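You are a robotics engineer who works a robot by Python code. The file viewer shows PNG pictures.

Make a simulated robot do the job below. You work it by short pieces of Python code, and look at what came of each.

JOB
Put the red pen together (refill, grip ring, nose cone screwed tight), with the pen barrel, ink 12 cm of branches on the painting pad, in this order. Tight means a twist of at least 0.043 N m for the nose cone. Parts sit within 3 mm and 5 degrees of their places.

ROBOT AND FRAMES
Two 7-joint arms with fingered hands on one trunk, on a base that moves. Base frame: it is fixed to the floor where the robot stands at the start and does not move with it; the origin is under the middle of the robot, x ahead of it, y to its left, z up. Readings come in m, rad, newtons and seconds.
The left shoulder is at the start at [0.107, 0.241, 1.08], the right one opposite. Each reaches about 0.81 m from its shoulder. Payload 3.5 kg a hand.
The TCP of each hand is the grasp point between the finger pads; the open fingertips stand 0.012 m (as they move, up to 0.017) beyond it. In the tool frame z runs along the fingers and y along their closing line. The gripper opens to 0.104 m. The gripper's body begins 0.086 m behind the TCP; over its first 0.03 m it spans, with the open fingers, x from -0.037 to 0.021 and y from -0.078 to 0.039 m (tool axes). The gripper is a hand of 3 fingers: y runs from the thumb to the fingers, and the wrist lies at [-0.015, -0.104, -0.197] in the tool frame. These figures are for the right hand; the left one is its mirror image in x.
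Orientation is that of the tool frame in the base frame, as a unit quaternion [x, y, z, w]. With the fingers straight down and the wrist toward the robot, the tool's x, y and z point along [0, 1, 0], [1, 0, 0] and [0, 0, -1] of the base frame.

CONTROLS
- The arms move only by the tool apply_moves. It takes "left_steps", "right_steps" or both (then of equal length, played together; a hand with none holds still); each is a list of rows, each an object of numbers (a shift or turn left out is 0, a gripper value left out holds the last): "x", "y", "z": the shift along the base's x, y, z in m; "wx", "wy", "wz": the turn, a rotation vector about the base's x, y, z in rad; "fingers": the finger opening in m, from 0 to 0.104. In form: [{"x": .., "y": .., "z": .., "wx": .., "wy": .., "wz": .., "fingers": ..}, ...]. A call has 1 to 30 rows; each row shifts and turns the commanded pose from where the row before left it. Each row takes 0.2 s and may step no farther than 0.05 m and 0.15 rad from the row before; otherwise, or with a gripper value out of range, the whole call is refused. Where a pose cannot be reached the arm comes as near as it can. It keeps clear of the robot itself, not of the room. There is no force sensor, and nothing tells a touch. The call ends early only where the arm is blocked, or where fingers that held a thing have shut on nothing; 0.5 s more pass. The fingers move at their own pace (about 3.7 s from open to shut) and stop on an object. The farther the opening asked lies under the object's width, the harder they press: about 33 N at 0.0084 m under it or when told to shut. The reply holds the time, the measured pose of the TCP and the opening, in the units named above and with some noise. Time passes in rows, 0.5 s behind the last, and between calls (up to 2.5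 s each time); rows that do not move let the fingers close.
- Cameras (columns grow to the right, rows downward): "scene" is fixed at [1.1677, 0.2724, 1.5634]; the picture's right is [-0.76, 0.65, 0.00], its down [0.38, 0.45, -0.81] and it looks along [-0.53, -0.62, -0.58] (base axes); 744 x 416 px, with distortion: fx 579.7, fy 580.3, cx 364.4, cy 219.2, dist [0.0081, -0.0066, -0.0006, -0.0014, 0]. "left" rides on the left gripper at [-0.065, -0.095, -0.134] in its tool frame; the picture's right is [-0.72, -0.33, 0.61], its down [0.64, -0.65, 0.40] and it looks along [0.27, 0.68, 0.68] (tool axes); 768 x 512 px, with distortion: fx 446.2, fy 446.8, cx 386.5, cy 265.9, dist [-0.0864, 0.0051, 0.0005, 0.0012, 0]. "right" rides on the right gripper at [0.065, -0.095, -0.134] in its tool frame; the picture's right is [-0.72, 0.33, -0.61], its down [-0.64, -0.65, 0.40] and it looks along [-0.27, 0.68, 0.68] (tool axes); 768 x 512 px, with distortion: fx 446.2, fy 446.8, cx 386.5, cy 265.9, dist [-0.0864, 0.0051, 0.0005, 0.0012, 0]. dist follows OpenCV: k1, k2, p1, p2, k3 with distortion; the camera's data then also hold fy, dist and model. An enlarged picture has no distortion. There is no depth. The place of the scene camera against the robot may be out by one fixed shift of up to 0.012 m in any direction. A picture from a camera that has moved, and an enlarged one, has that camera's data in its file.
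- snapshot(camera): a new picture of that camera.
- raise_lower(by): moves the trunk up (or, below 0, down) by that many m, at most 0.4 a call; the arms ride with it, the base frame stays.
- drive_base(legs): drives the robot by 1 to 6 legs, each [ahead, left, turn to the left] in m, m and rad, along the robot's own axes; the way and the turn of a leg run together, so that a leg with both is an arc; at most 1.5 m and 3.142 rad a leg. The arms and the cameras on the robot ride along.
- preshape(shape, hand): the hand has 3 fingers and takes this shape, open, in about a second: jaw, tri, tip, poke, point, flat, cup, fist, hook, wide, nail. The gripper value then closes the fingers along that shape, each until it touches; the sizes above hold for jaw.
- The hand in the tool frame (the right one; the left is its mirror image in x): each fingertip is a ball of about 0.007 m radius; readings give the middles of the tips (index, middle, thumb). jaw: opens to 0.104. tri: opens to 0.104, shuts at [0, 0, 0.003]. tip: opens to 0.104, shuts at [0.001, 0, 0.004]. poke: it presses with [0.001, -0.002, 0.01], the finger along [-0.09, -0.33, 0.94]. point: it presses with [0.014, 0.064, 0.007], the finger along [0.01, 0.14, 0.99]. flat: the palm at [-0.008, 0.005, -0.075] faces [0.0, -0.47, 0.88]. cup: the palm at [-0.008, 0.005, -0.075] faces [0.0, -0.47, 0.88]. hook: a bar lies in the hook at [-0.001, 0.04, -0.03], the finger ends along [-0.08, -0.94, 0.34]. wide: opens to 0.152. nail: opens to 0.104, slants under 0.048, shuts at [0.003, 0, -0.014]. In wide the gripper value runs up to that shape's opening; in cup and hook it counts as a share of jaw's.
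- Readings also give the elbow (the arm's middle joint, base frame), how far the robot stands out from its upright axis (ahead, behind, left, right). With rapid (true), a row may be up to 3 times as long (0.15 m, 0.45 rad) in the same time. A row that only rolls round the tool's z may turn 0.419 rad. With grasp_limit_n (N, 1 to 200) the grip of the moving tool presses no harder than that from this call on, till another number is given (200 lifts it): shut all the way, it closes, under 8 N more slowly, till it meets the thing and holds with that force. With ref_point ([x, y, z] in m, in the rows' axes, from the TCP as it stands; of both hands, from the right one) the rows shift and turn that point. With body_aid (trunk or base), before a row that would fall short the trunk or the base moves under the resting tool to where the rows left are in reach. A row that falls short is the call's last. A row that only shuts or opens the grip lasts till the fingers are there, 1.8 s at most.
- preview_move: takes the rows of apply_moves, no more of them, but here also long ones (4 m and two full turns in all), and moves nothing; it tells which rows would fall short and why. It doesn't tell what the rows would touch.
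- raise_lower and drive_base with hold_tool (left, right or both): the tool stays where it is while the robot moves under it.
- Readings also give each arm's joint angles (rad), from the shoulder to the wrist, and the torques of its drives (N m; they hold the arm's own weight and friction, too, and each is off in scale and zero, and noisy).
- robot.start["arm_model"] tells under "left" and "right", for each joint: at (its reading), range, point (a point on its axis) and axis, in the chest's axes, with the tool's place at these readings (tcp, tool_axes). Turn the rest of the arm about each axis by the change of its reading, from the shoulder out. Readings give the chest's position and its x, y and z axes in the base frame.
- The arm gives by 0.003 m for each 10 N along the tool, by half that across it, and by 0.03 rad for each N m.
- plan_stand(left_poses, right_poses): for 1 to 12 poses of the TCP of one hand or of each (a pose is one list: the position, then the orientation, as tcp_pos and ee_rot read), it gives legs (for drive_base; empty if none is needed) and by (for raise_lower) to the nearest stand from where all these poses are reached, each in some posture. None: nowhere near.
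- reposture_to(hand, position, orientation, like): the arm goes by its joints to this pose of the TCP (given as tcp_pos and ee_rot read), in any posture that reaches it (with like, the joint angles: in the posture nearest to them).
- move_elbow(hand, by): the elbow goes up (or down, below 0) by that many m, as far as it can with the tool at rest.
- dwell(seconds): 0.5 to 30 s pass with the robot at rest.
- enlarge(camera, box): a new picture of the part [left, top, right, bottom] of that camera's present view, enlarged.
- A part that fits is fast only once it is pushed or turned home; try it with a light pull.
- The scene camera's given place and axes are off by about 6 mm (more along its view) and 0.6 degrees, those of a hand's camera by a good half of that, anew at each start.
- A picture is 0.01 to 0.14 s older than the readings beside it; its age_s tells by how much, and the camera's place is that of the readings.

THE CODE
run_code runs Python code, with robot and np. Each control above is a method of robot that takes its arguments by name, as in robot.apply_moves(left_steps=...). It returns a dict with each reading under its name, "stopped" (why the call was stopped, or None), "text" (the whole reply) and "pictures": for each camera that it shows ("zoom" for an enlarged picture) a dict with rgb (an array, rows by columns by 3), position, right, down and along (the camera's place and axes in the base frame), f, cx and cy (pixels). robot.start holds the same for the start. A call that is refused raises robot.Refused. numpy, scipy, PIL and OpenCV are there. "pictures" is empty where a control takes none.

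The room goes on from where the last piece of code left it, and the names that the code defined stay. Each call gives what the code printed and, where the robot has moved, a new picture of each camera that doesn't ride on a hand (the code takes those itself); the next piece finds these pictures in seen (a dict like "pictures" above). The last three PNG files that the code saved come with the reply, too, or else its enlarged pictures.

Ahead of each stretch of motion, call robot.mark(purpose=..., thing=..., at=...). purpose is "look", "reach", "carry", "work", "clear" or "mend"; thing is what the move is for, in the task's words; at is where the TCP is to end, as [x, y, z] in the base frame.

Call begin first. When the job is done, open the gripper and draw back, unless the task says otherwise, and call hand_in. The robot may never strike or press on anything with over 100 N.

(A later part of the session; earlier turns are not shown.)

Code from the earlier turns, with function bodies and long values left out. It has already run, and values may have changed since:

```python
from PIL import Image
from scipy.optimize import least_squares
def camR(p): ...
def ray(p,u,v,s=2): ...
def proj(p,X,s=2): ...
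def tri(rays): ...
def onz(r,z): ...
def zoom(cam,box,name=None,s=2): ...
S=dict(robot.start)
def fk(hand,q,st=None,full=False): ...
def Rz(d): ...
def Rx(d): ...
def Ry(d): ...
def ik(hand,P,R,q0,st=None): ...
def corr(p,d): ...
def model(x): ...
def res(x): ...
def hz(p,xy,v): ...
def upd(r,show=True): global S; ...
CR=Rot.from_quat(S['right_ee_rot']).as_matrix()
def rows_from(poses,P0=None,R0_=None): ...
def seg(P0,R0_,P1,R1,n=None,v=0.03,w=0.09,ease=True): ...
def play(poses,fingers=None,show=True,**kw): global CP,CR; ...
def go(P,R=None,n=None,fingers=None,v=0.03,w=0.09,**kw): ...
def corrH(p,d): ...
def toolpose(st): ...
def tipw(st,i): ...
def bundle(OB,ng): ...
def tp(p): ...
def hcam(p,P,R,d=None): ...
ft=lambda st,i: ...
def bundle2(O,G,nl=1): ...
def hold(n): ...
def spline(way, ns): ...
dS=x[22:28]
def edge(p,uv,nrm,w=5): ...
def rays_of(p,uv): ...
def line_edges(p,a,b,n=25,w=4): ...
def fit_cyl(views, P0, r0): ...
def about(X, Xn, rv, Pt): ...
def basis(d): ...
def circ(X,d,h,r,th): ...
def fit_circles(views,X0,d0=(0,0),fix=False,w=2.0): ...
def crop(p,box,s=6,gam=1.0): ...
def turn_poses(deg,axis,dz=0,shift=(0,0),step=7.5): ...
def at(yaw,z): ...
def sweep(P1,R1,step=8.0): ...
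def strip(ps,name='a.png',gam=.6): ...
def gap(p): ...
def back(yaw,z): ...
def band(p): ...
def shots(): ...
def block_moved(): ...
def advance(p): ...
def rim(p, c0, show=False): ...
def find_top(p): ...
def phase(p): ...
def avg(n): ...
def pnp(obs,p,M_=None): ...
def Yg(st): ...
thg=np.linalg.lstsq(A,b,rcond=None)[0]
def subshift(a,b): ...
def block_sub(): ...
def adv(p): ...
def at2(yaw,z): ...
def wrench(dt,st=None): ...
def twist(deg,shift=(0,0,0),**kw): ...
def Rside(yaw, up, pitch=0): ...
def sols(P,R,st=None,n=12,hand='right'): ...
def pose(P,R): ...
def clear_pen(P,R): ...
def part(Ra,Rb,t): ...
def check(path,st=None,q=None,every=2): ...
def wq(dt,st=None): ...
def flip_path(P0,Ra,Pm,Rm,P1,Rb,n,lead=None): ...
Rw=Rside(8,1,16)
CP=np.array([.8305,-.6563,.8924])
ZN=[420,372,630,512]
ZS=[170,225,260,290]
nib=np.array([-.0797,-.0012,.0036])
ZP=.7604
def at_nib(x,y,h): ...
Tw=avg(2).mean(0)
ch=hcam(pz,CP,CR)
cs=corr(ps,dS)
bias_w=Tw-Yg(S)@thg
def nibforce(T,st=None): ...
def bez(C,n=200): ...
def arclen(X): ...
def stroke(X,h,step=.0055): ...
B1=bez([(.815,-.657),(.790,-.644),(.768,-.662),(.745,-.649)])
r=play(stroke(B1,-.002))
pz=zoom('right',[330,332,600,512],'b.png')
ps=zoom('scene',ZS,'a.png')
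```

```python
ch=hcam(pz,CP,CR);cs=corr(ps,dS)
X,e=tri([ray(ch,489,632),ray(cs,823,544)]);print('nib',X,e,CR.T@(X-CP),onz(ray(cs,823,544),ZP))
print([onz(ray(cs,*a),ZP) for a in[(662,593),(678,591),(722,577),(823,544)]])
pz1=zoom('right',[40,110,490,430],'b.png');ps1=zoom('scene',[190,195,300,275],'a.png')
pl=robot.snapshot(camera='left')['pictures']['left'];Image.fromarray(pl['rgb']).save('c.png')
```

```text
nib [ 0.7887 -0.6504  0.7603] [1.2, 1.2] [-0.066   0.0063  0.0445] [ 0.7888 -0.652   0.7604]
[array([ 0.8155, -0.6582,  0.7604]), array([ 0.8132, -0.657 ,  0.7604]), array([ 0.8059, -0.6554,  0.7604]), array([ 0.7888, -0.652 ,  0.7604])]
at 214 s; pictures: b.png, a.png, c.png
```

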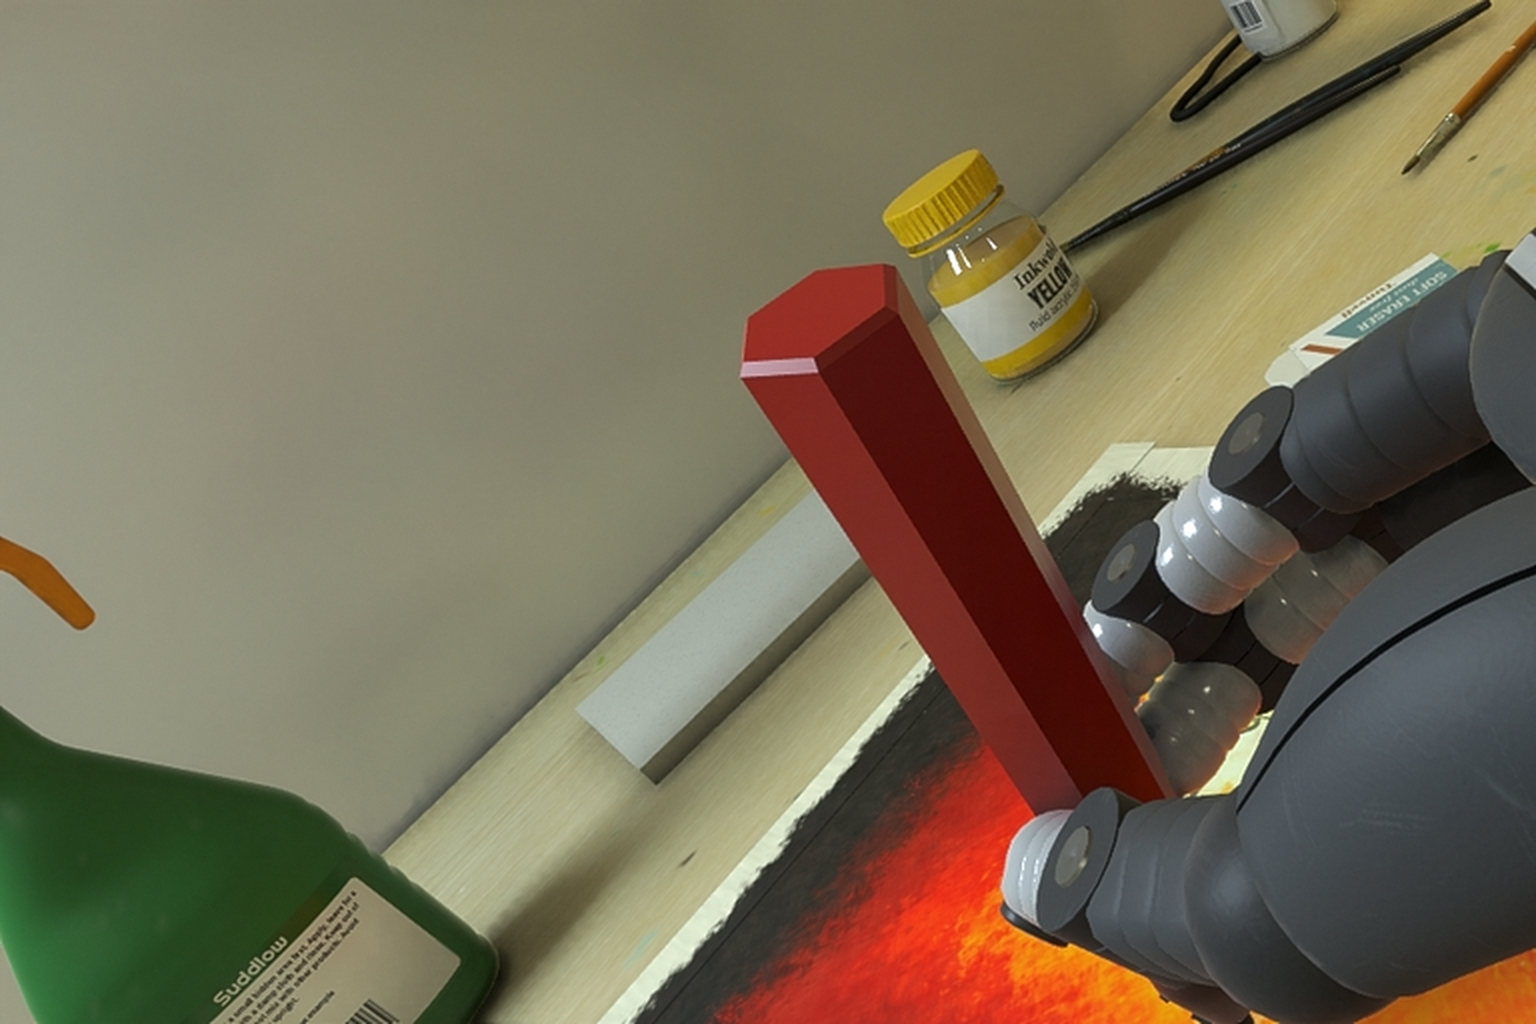

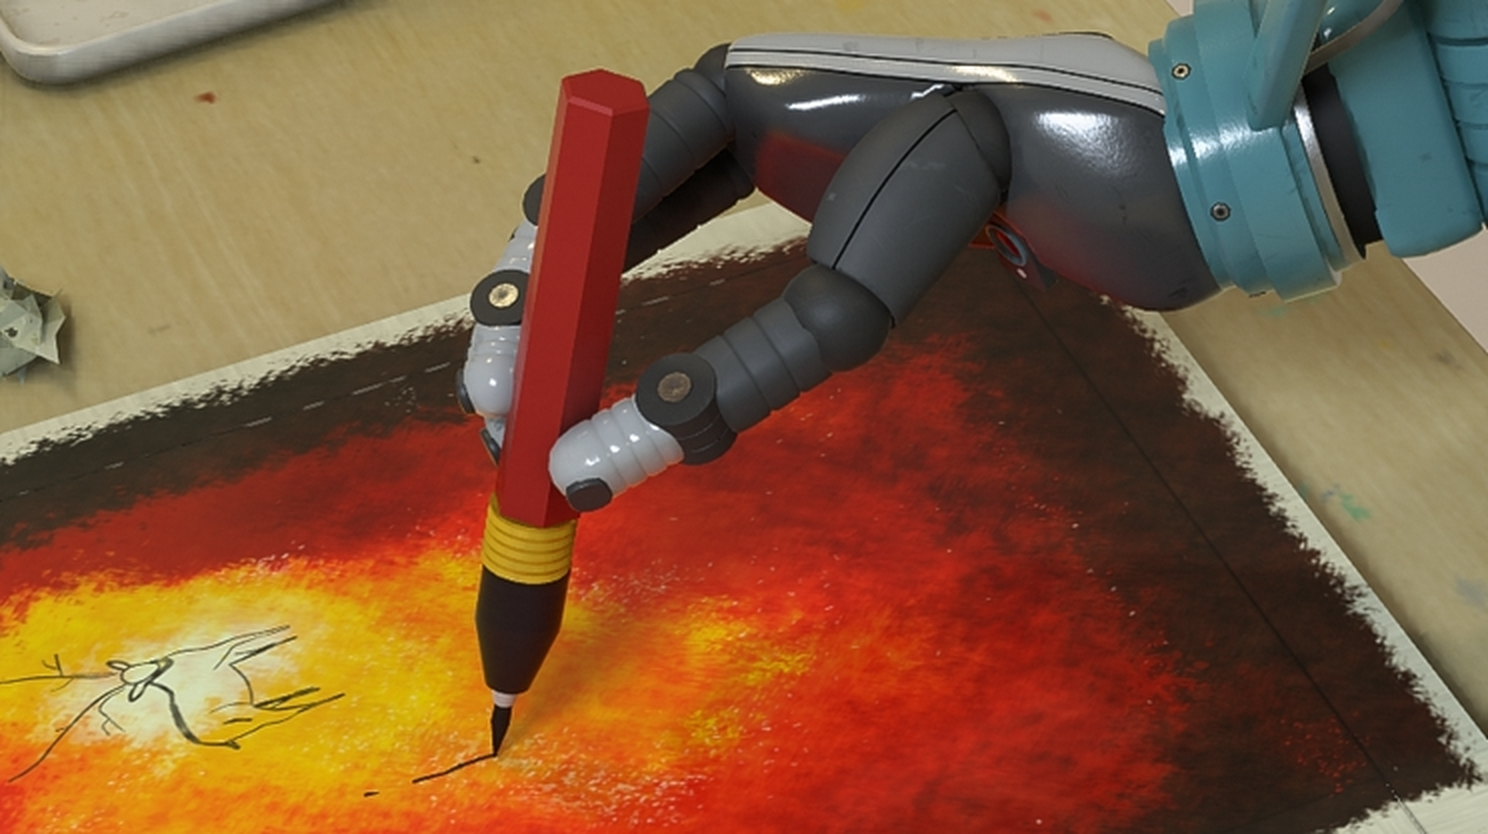

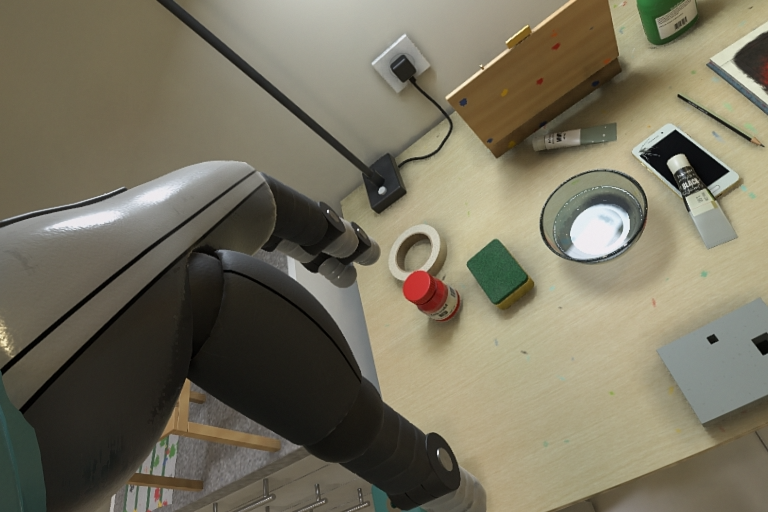

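```python
Xb,e=tri([ray(hcam(pz1,CP,CR),814,314),ray(corr(ps1,dS),604,88)]);print(Xb,e,CR.T@(Xb-CP),np.linalg.norm(Xb-X))
a=CR.T@(X-CP);b=CR.T@(Xb-CP);d=(b-a)/np.linalg.norm(b-a);print('dir',d,np.degrees(np.arctan2(d[2],d[0])),np.degrees(np.arcsin(d[1])))
for t in S['right_fingertips']:
    v=np.array(t)-a;s=v@d;print(s,(v-s*d)*1000,np.linalg.norm(v-s*d))
c=hcam(pz1,np.zeros(3),np.eye(3))
for uv in[(748,318),(816,272),(880,266),(884,306),(812,358),(745,362)]:
    o,dd=ray(c,*uv);p=o+dd*((b-o)@d)/(dd@d)-b;print(p*1000,np.degrees(np.arcsin(p[1]/np.linalg.norm(p))))
```

```text
[ 0.7451 -0.6442  0.911 ] [0.6, 0.6] [ 0.0672 -0.006  -0.0377] 0.15694449386007206
dir [ 0.8484 -0.078  -0.5237] -31.685065942361874 -4.471523522103504
0.08367224828748072 [ 2.8794 10.9605  3.033 ] 0.011731280880643147
0.07050731935789745 [-2.052  12.3341 -5.1608] 0.013526845193297256
0.07818094122740342 [ -0.862  -14.4676   0.7575] 0.014513047963632359
[ 3.9765 -0.7967  6.561 ] -5.928621151931075
[2.1615 6.1375 2.5881] 61.21529841701825
[-2.0715  5.9754 -4.2457] 51.670514771224205
[-4.7354 -0.866  -7.5428] -5.554008095344416
[-3.0141 -8.0301 -3.6876] -59.3275697018327
[ 1.2261 -7.9006  3.1627] -66.76405073089491
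at 214 s; pictures: none, as the robot has not moved
```

```python
Nw=CP+CR@a;L_=np.hypot(a[0],a[2]-.0037);m0=np.arctan2(a[2]-.0037,-a[0]);print(L_,np.degrees(m0))
ts=np.arange(1,11)/10;ts=ts*ts*(3-2*ts)
mp=[]
for t in ts:
    m=m0+(np.radians(3)-m0)*t;nt=np.array([-L_*np.cos(m),a[1]+(0-a[1])*t,.0037+L_*np.sin(m)]);mp.append((Nw-CR@nt,CR))
print([p.round(4).tolist() for p,_ in mp])
robot.mark(purpose='mend',thing='pen barrel',at=mp[-1][0].tolist())
r=play(mp)
nibforce(r['right_joint torques'])
pz1=zoom('right',[40,110,490,430],'c.png');pz=zoom('right',[330,332,600,512],'b.png');ps=zoom('scene',[170,205,280,285],'a.png')
```

```text
0.07755222797781636 31.726536980648202
[[0.7646, -0.6476, 0.8363], [0.7675, -0.6477, 0.837], [0.7718, -0.6478, 0.8378], [0.7771, -0.6479, 0.8385], [0.7829, -0.648, 0.8389], [0.7887, -0.6482, 0.8388], [0.7941, -0.6483, 0.8384], [0.7984, -0.6484, 0.8377], [0.8014, -0.6484, 0.8372], [0.8025, -0.6485, 0.8369]]
t 215.7 stopped None tcp [0.803, -0.6506, 0.8404] err mm [ 0.5 -2.1  3.5] rot err deg [-0.52  0.02 -0.07]
 open 0.0103 tips [[0.0076, 0.0119, 0.0031], [-0.0091, 0.0111, 0.0019], [-0.0001, -0.0147, 0.0035]]
 q [0.712, 0.693, -0.349, 1.356, -0.374, -0.709, 2.578] tq [6.82, 7.23, 2.36, 3.05, -0.19, 0.12, -0.27] base [0.0733, -0.1636, -0.001] chest [0.1673, -0.1629, 1.0854]
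force on paper [ 1.09  0.15 -4.44] res [-4.1  3.2  1.8  0.6 -0.7 -1.9  9.1]
at 216 s; pictures: scene, c.png, b.png, a.png
```

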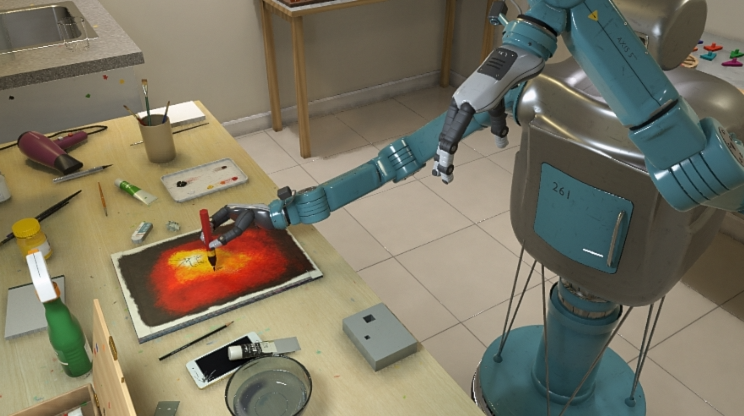

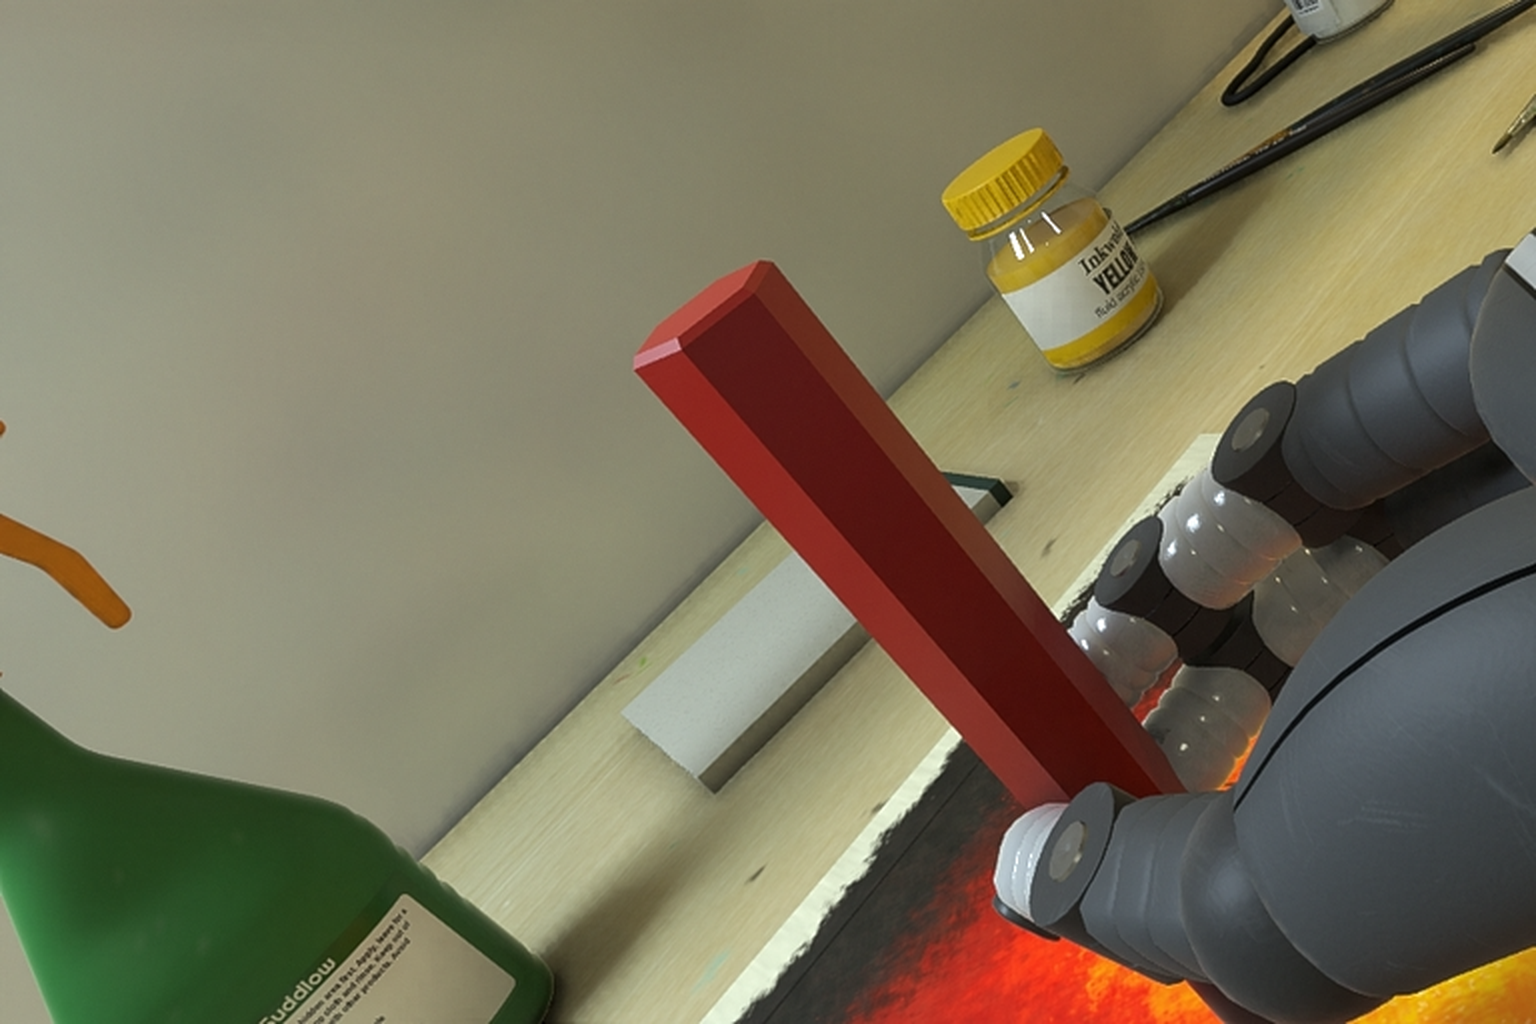

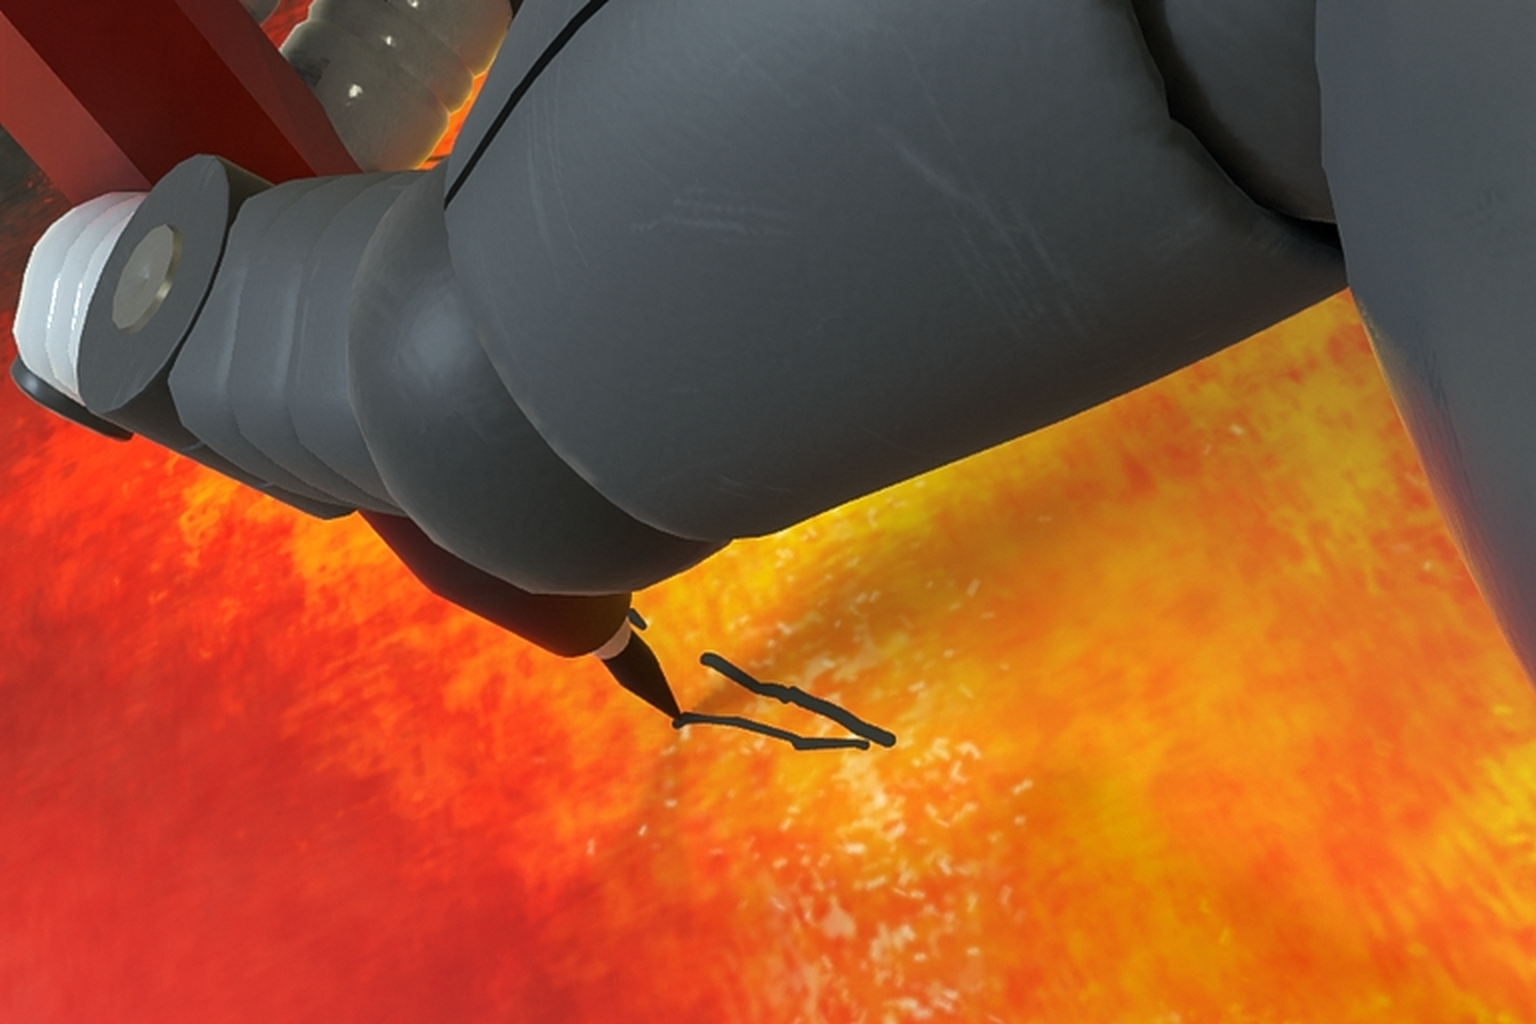

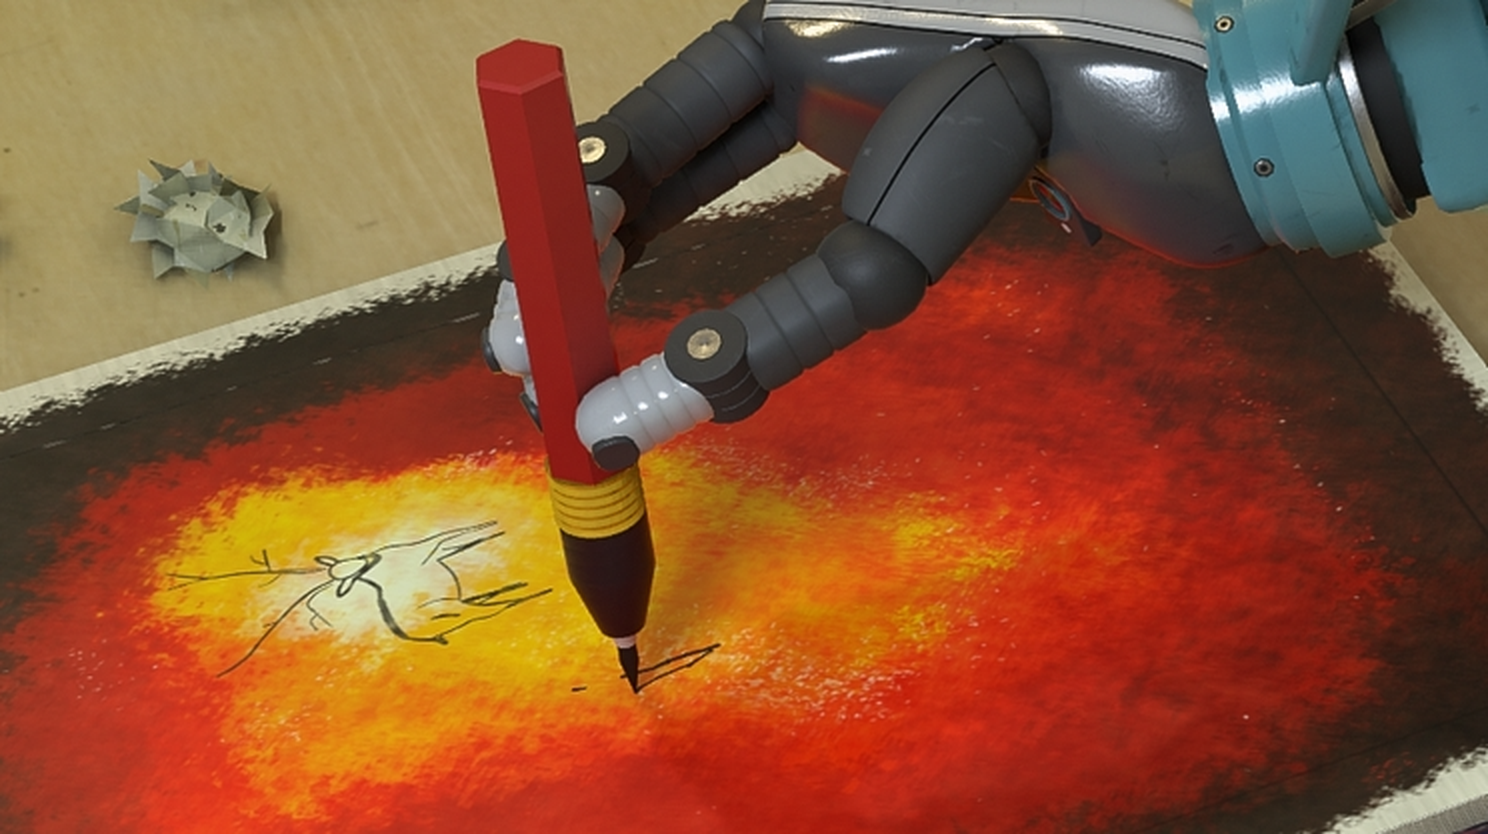

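```python
def pen_pose(pzn,n_h,pzb,b_h,ps,n_s,b_s):
    # hand shift and pen in the tool frame from both cameras; pen length known, axis passes between the tips
    cs=corr(ps,dS);tips=np.array(S['right_fingertips']);mid=(tips[:2].mean(0)+tips[2])/2
    def f(x):
        P=CP+x[:3];a=x[3:6];b=x[6:9];d=(b-a)/np.linalg.norm(b-a);v=mid-a;v=v-(v@d)*d
        return np.r_[(proj(hcam(pzn,P,CR),P+CR@a)[0]-n_h)/4,(proj(hcam(pzb,P,CR),P+CR@b)[0]-b_h)/4,(proj(cs,P+CR@a)[0]-n_s)/2,(proj(cs,P+CR@b)[0]-b_s)/2,(np.linalg.norm(b-a)-.157)/.0004,v/.001,x[:3]/.002]
    s=least_squares(f,np.r_[0,0,0,-.08,0,.01,.077,0,0],x_scale='jac');x=s.x;d=(x[6:]-x[3:6]);d/=np.linalg.norm(d)
    print('hand shift',x[:3],'nib',x[3:6],'butt',x[6:],'m',np.degrees(np.arctan2(-d[2],d[0])).round(1),'side',np.degrees(np.arcsin(d[1])).round(1),'nib world',CP+x[:3]+CR@x[3:6],'res',s.fun.round(1))
    return x[:3],x[3:6],x[6:]
dP,a,b=pen_pose(pz,(679,721),pz1,(706,308),ps,(636,691),(520,62))
q0=np.array(S['right_joint angles'])
for yaw in(-10,0,8):
    R=Rz(yaw)@Rx(-20)@Ry(17)@Rside(0,1)
    for xy in[(.805,-.648),(.815,-.585)]:
        P=np.r_[xy,ZP]-R@a;q,e=ik('right',P,R,q0);pts=fk('right',q,full=True)[2];print(yaw,xy,P.round(3),q.round(2),round(e,3),'elbow',pts[3].round(3),'wrist',pts[5].round(3),clear_pen(P,R)[2:])
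```

```text
hand shift [ 0.0005 -0.0025  0.0018] nib [-0.0747 -0.0011  0.0246] butt [ 0.0756 -0.0007 -0.0203] m 16.7 side 0.1 nib world [ 0.8058 -0.6494  0.7601] res [ 0.1 -0.3 -0.4  0.3  0.2  0.8 -0.  -0.5 -0.5  0.2 -0.7  0.6  0.2 -1.2  0.9]
-10 (0.805, -0.648) [ 0.808 -0.622  0.835] [ 0.85  0.47 -0.53  1.16 -0.91 -1.12  2.7 ] 0.0 elbow [ 0.363 -0.527  0.867] wrist [ 0.637 -0.478  0.84 ] (38, 11)
-10 (0.815, -0.585) [ 0.818 -0.559  0.835] [ 0.89  0.35 -0.59  1.14 -0.96 -1.22  2.69] 0.0 elbow [ 0.38  -0.492  0.864] wrist [ 0.647 -0.415  0.84 ] (38, 11)
0 (0.805, -0.648) [ 0.803 -0.622  0.835] [ 0.75  0.57 -0.48  1.29 -0.86 -0.93  2.69] 0.0 elbow [ 0.335 -0.554  0.863] wrist [ 0.61  -0.509  0.84 ] (38, 11)
0 (0.815, -0.585) [ 0.813 -0.559  0.835] [ 0.79  0.46 -0.55  1.29 -0.91 -1.04  2.65] 0.0 elbow [ 0.351 -0.523  0.856] wrist [ 0.62  -0.446  0.84 ] (38, 11)
8 (0.805, -0.648) [ 0.8   -0.623  0.835] [ 0.68  0.64 -0.44  1.34 -0.84 -0.76  2.7 ] 0.0 elbow [ 0.316 -0.573  0.865] wrist [ 0.593 -0.538  0.84 ] (38, 11)
8 (0.815, -0.585) [ 0.81  -0.56   0.835] [ 0.73  0.53 -0.51  1.37 -0.87 -0.88  2.64] 0.0 elbow [ 0.332 -0.545  0.855] wrist [ 0.603 -0.475  0.84 ] (38, 11)
at 216 s; pictures: none, as the robot has not moved
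```

```python
CP=CP+[0.0005,-.002,0];nib=a.copy()
N0=CP+CR@nib;print(N0)
Ra=CR.copy();Rw=Rz(-6)@Rx(-20)@Ry(17)@Rside(0,1)
BA=bez([N0[:2],(.808,-.628),(.813,-.607),(.824,-.588)]);print(arclen(BA)[-1])
tr=[]
for t in [.06,.22,.45,.68,.87,.97]:
    R=part(Ra,Rw,t);tr.append((np.r_[N0[:2],ZP-.0017]-R@nib,R))
sa=stroke(BA[:85],-.0026,step=.005)
robot.mark(purpose='work',thing='painting pad',at=at_nib(.824,-.588,0)[0].tolist())
r=play(tr+sa,grasp_limit_n=24)
nibforce(r['right_joint torques'])
pz1=zoom('right',[40,110,490,430],'c.png');pz=zoom('right',[330,332,600,512],'b.png');ps=zoom('scene',[170,215,280,295],'a.png')
```

```text
[ 0.8058 -0.6489  0.7584]
0.06403823181763038
t 218.8 stopped None tcp [0.8099, -0.5953, 0.8322] err mm [-1.4  1.4  0.2] rot err deg [-0.36  0.07 -0.09]
 open 0.0091 tips [[0.008, 0.0104, 0.003], [-0.0102, 0.012, 0.0028], [-0.0023, -0.0134, 0.0029]]
 q [0.805, 0.424, -0.475, 1.21, -0.962, -1.056, 2.655] tq [7.92, 4.56, 2.26, 4.42, -0.31, 0.0, -0.1] base [0.0733, -0.1635, -0.001] chest [0.1673, -0.163, 1.0857]
force on paper [-1.75  1.59 -1.93] res [-0.9  4.8 -3.1 -0.4 -0.7 -0.5  2.1]
at 219 s; pictures: scene, c.png, b.png, a.png
```

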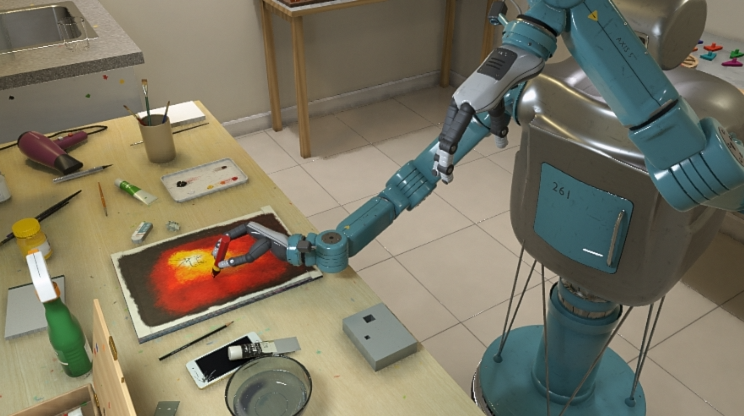

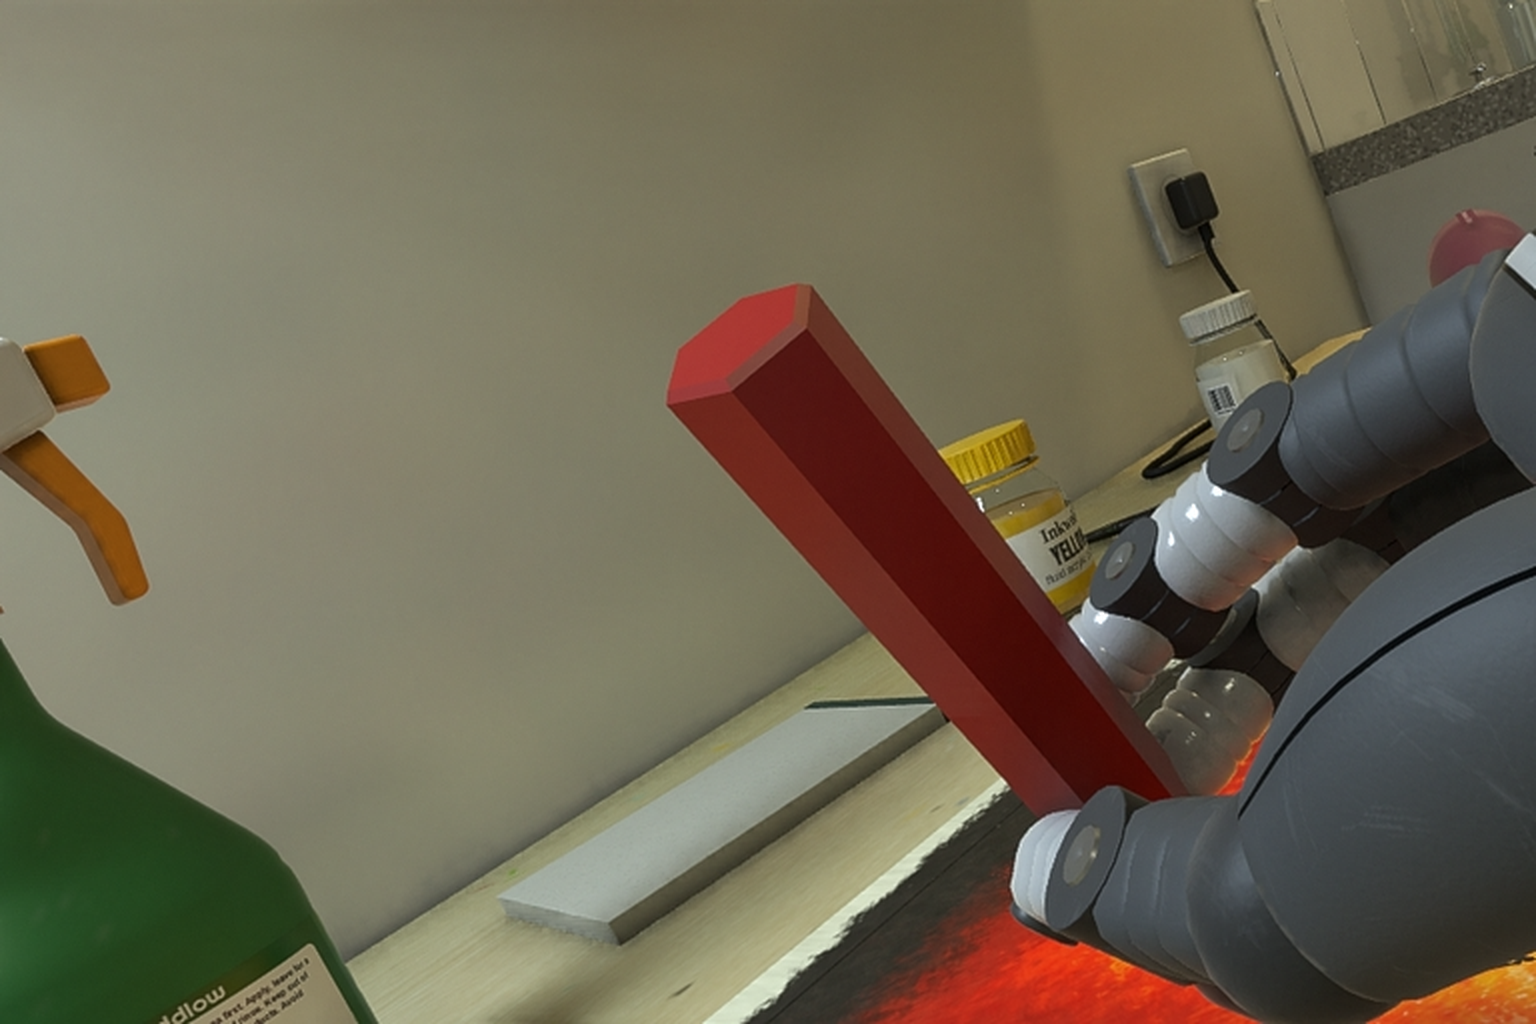

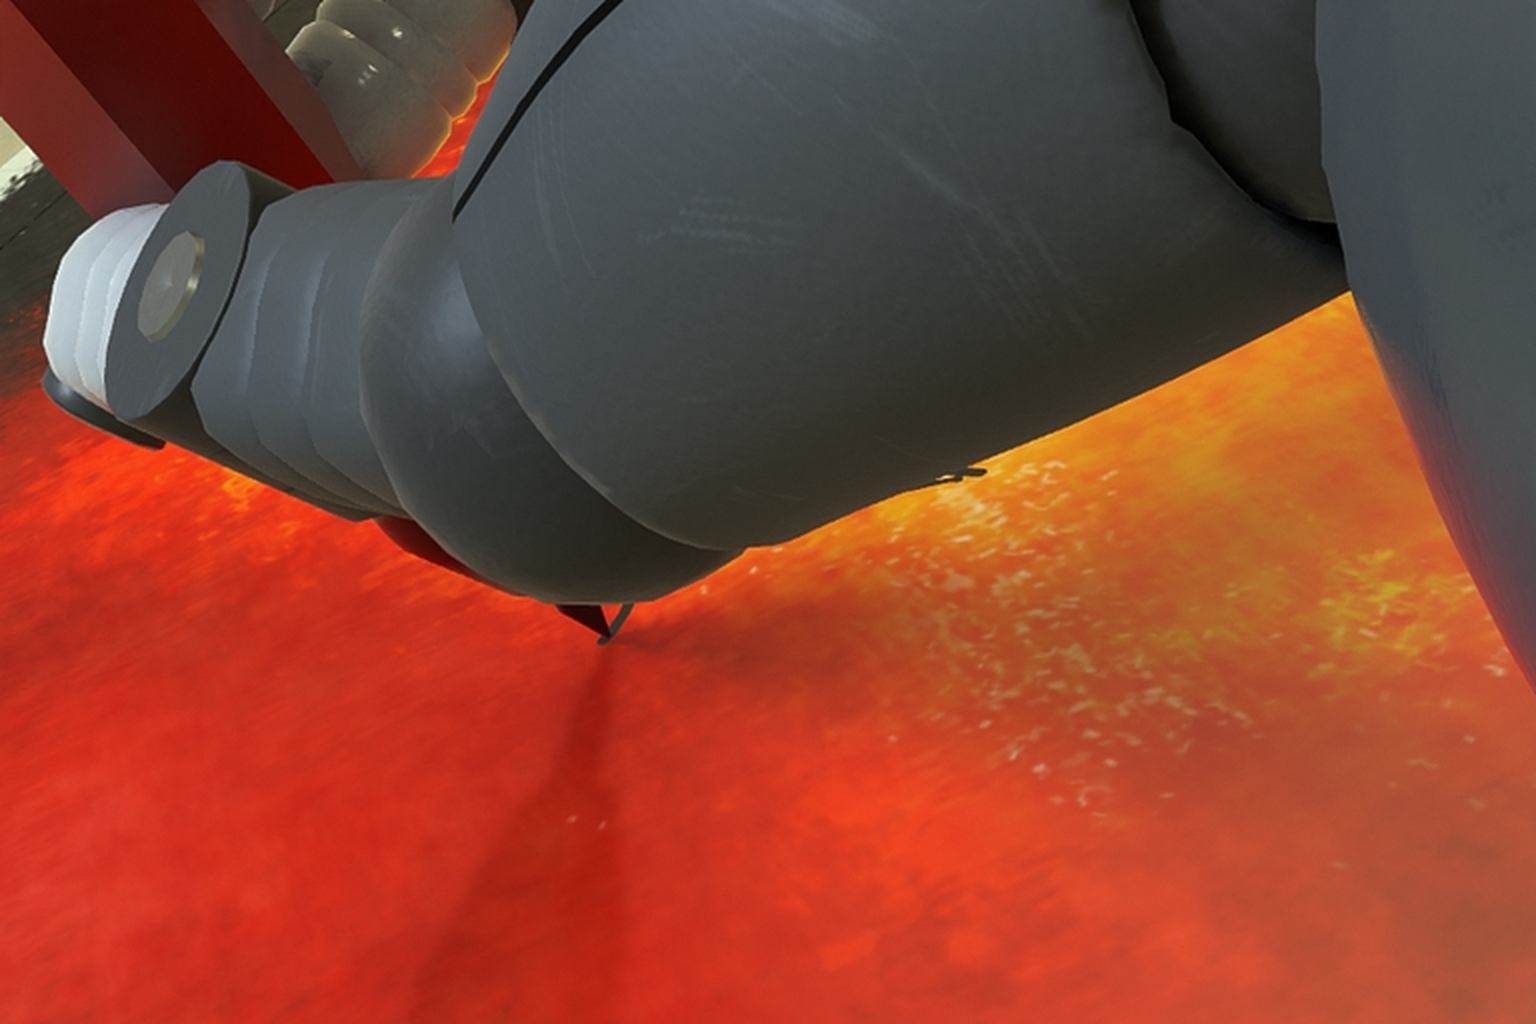

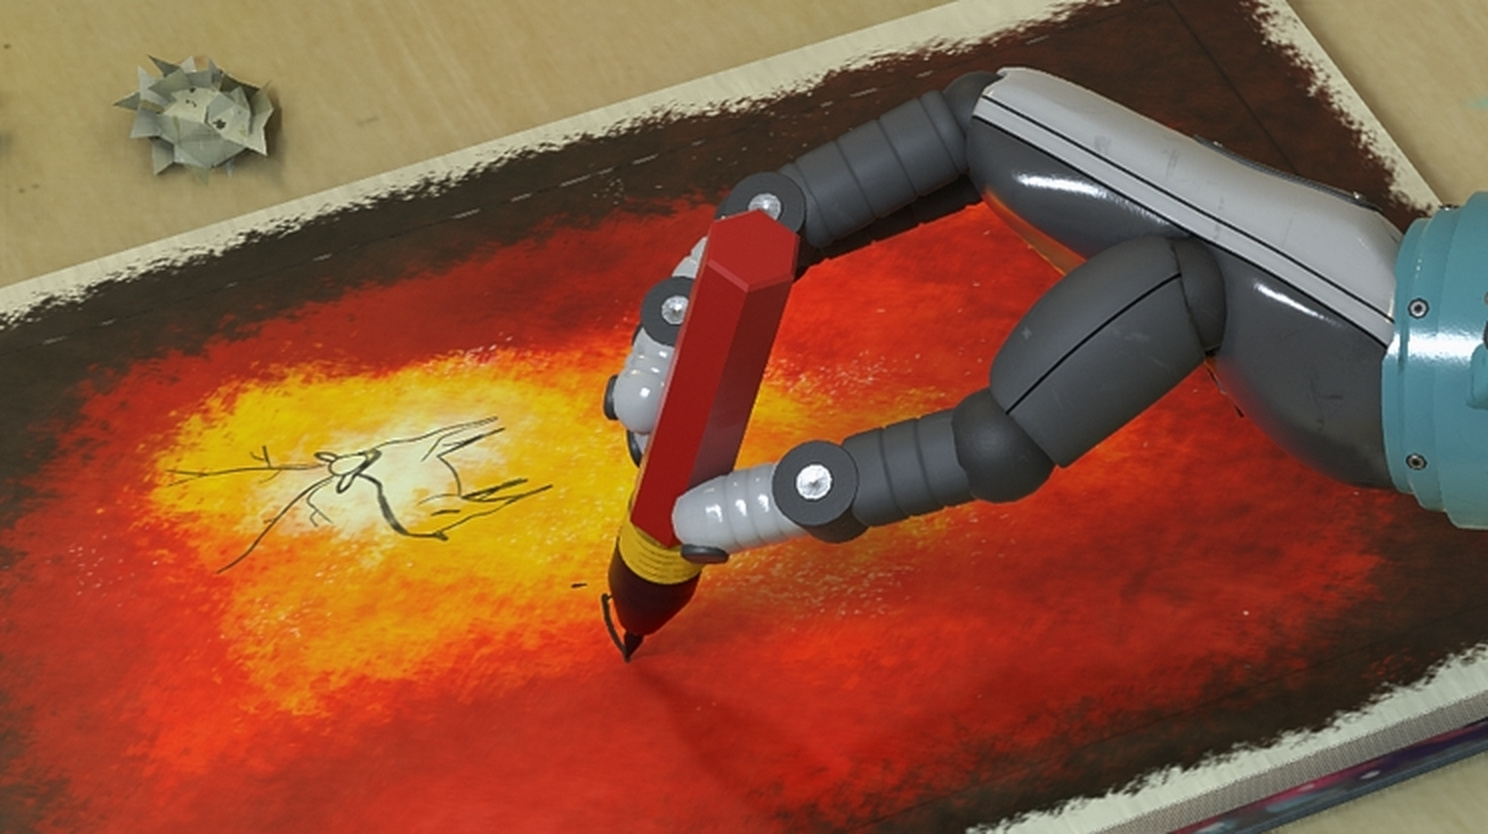

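```python
dP,a,b=pen_pose(pz,(609,638),pz1,(742,338),ps,(628,660),(753,250))
u=CR@(b-a);print(np.degrees(np.arctan2(u[:2],u[2])))
```

```text
hand shift [-0.0007 -0.0002 -0.0009] nib [-0.0723  0.0067  0.0336] butt [ 0.0703 -0.0085 -0.0296] m 23.9 side -5.6 nib world [ 0.818  -0.6312  0.7593] res [ 0.7 -0.6 -0.8  0.8 -0.3  1.3  0.3 -1.2 -0.6  0.2 -0.3  0.5 -0.4 -0.1 -0.4]
[-4.7182 26.1437]
at 219 s; pictures: none, as the robot has not moved
```

```python
nib=a.copy();N0=CP+CR@nib;print(N0);h=N0[2]-ZP
Ra=CR.copy();Rw=Rz(-4)@Rx(-19)@Ry(24)@Rside(0,1)
BA=bez([N0[:2],N0[:2]+[.004,.013],N0[:2]+[.011,.025],N0[:2]+[.020,.035]]);print(arclen(BA)[-1])
def stroke2(X,h0,h1,Ra,Rb,step=.005):
    s=arclen(X);n=int(np.ceil(s[-1]/step))+1;w=np.ones(n);w[0]=w[-1]=.5;u=np.cumsum(w)/w.sum();out=[]
    for t in u:
        R=part(Ra,Rb,t);out.append((np.array([np.interp(t*s[-1],s,X[:,0]),np.interp(t*s[-1],s,X[:,1]),ZP+h0+(h1-h0)*t])-R@nib,R))
    return out
r=play(stroke2(BA,h,h,Ra,Rw))
nibforce(r['right_joint torques'])
def shots():
    global pz1,pz,ps
    pz1=zoom('right',[40,110,490,430],'c.png');pz=zoom('right',[330,332,600,512],'b.png');ps=zoom('scene',[170,220,280,300],'a.png')
shots()
```

```text
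[ 0.8188 -0.631   0.7601]
0.04062739901662902
t 221.3 stopped None tcp [0.8406, -0.5614, 0.8348] err mm [0.8 2.3 1.5] rot err deg [-0.48 -0.01  0.12]
 open 0.0092 tips [[0.008, 0.0104, 0.003], [-0.0087, 0.0117, 0.003], [-0.0023, -0.0134, 0.0029]]
 q [0.925, 0.318, -0.48, 1.1, -0.887, -1.08, 2.492] tq [9.49, 2.92, 2.17, 4.75, -0.62, -0.07, -0.15] base [0.0734, -0.1635, 0.001] chest [0.1673, -0.1629, 1.0857]
force on paper [-2.74  1.82 -0.23] res [ 0.3  7.9 -4.2  1.6  1.  -1.6  4.5]
at 221 s; pictures: scene, c.png, b.png, a.png
```

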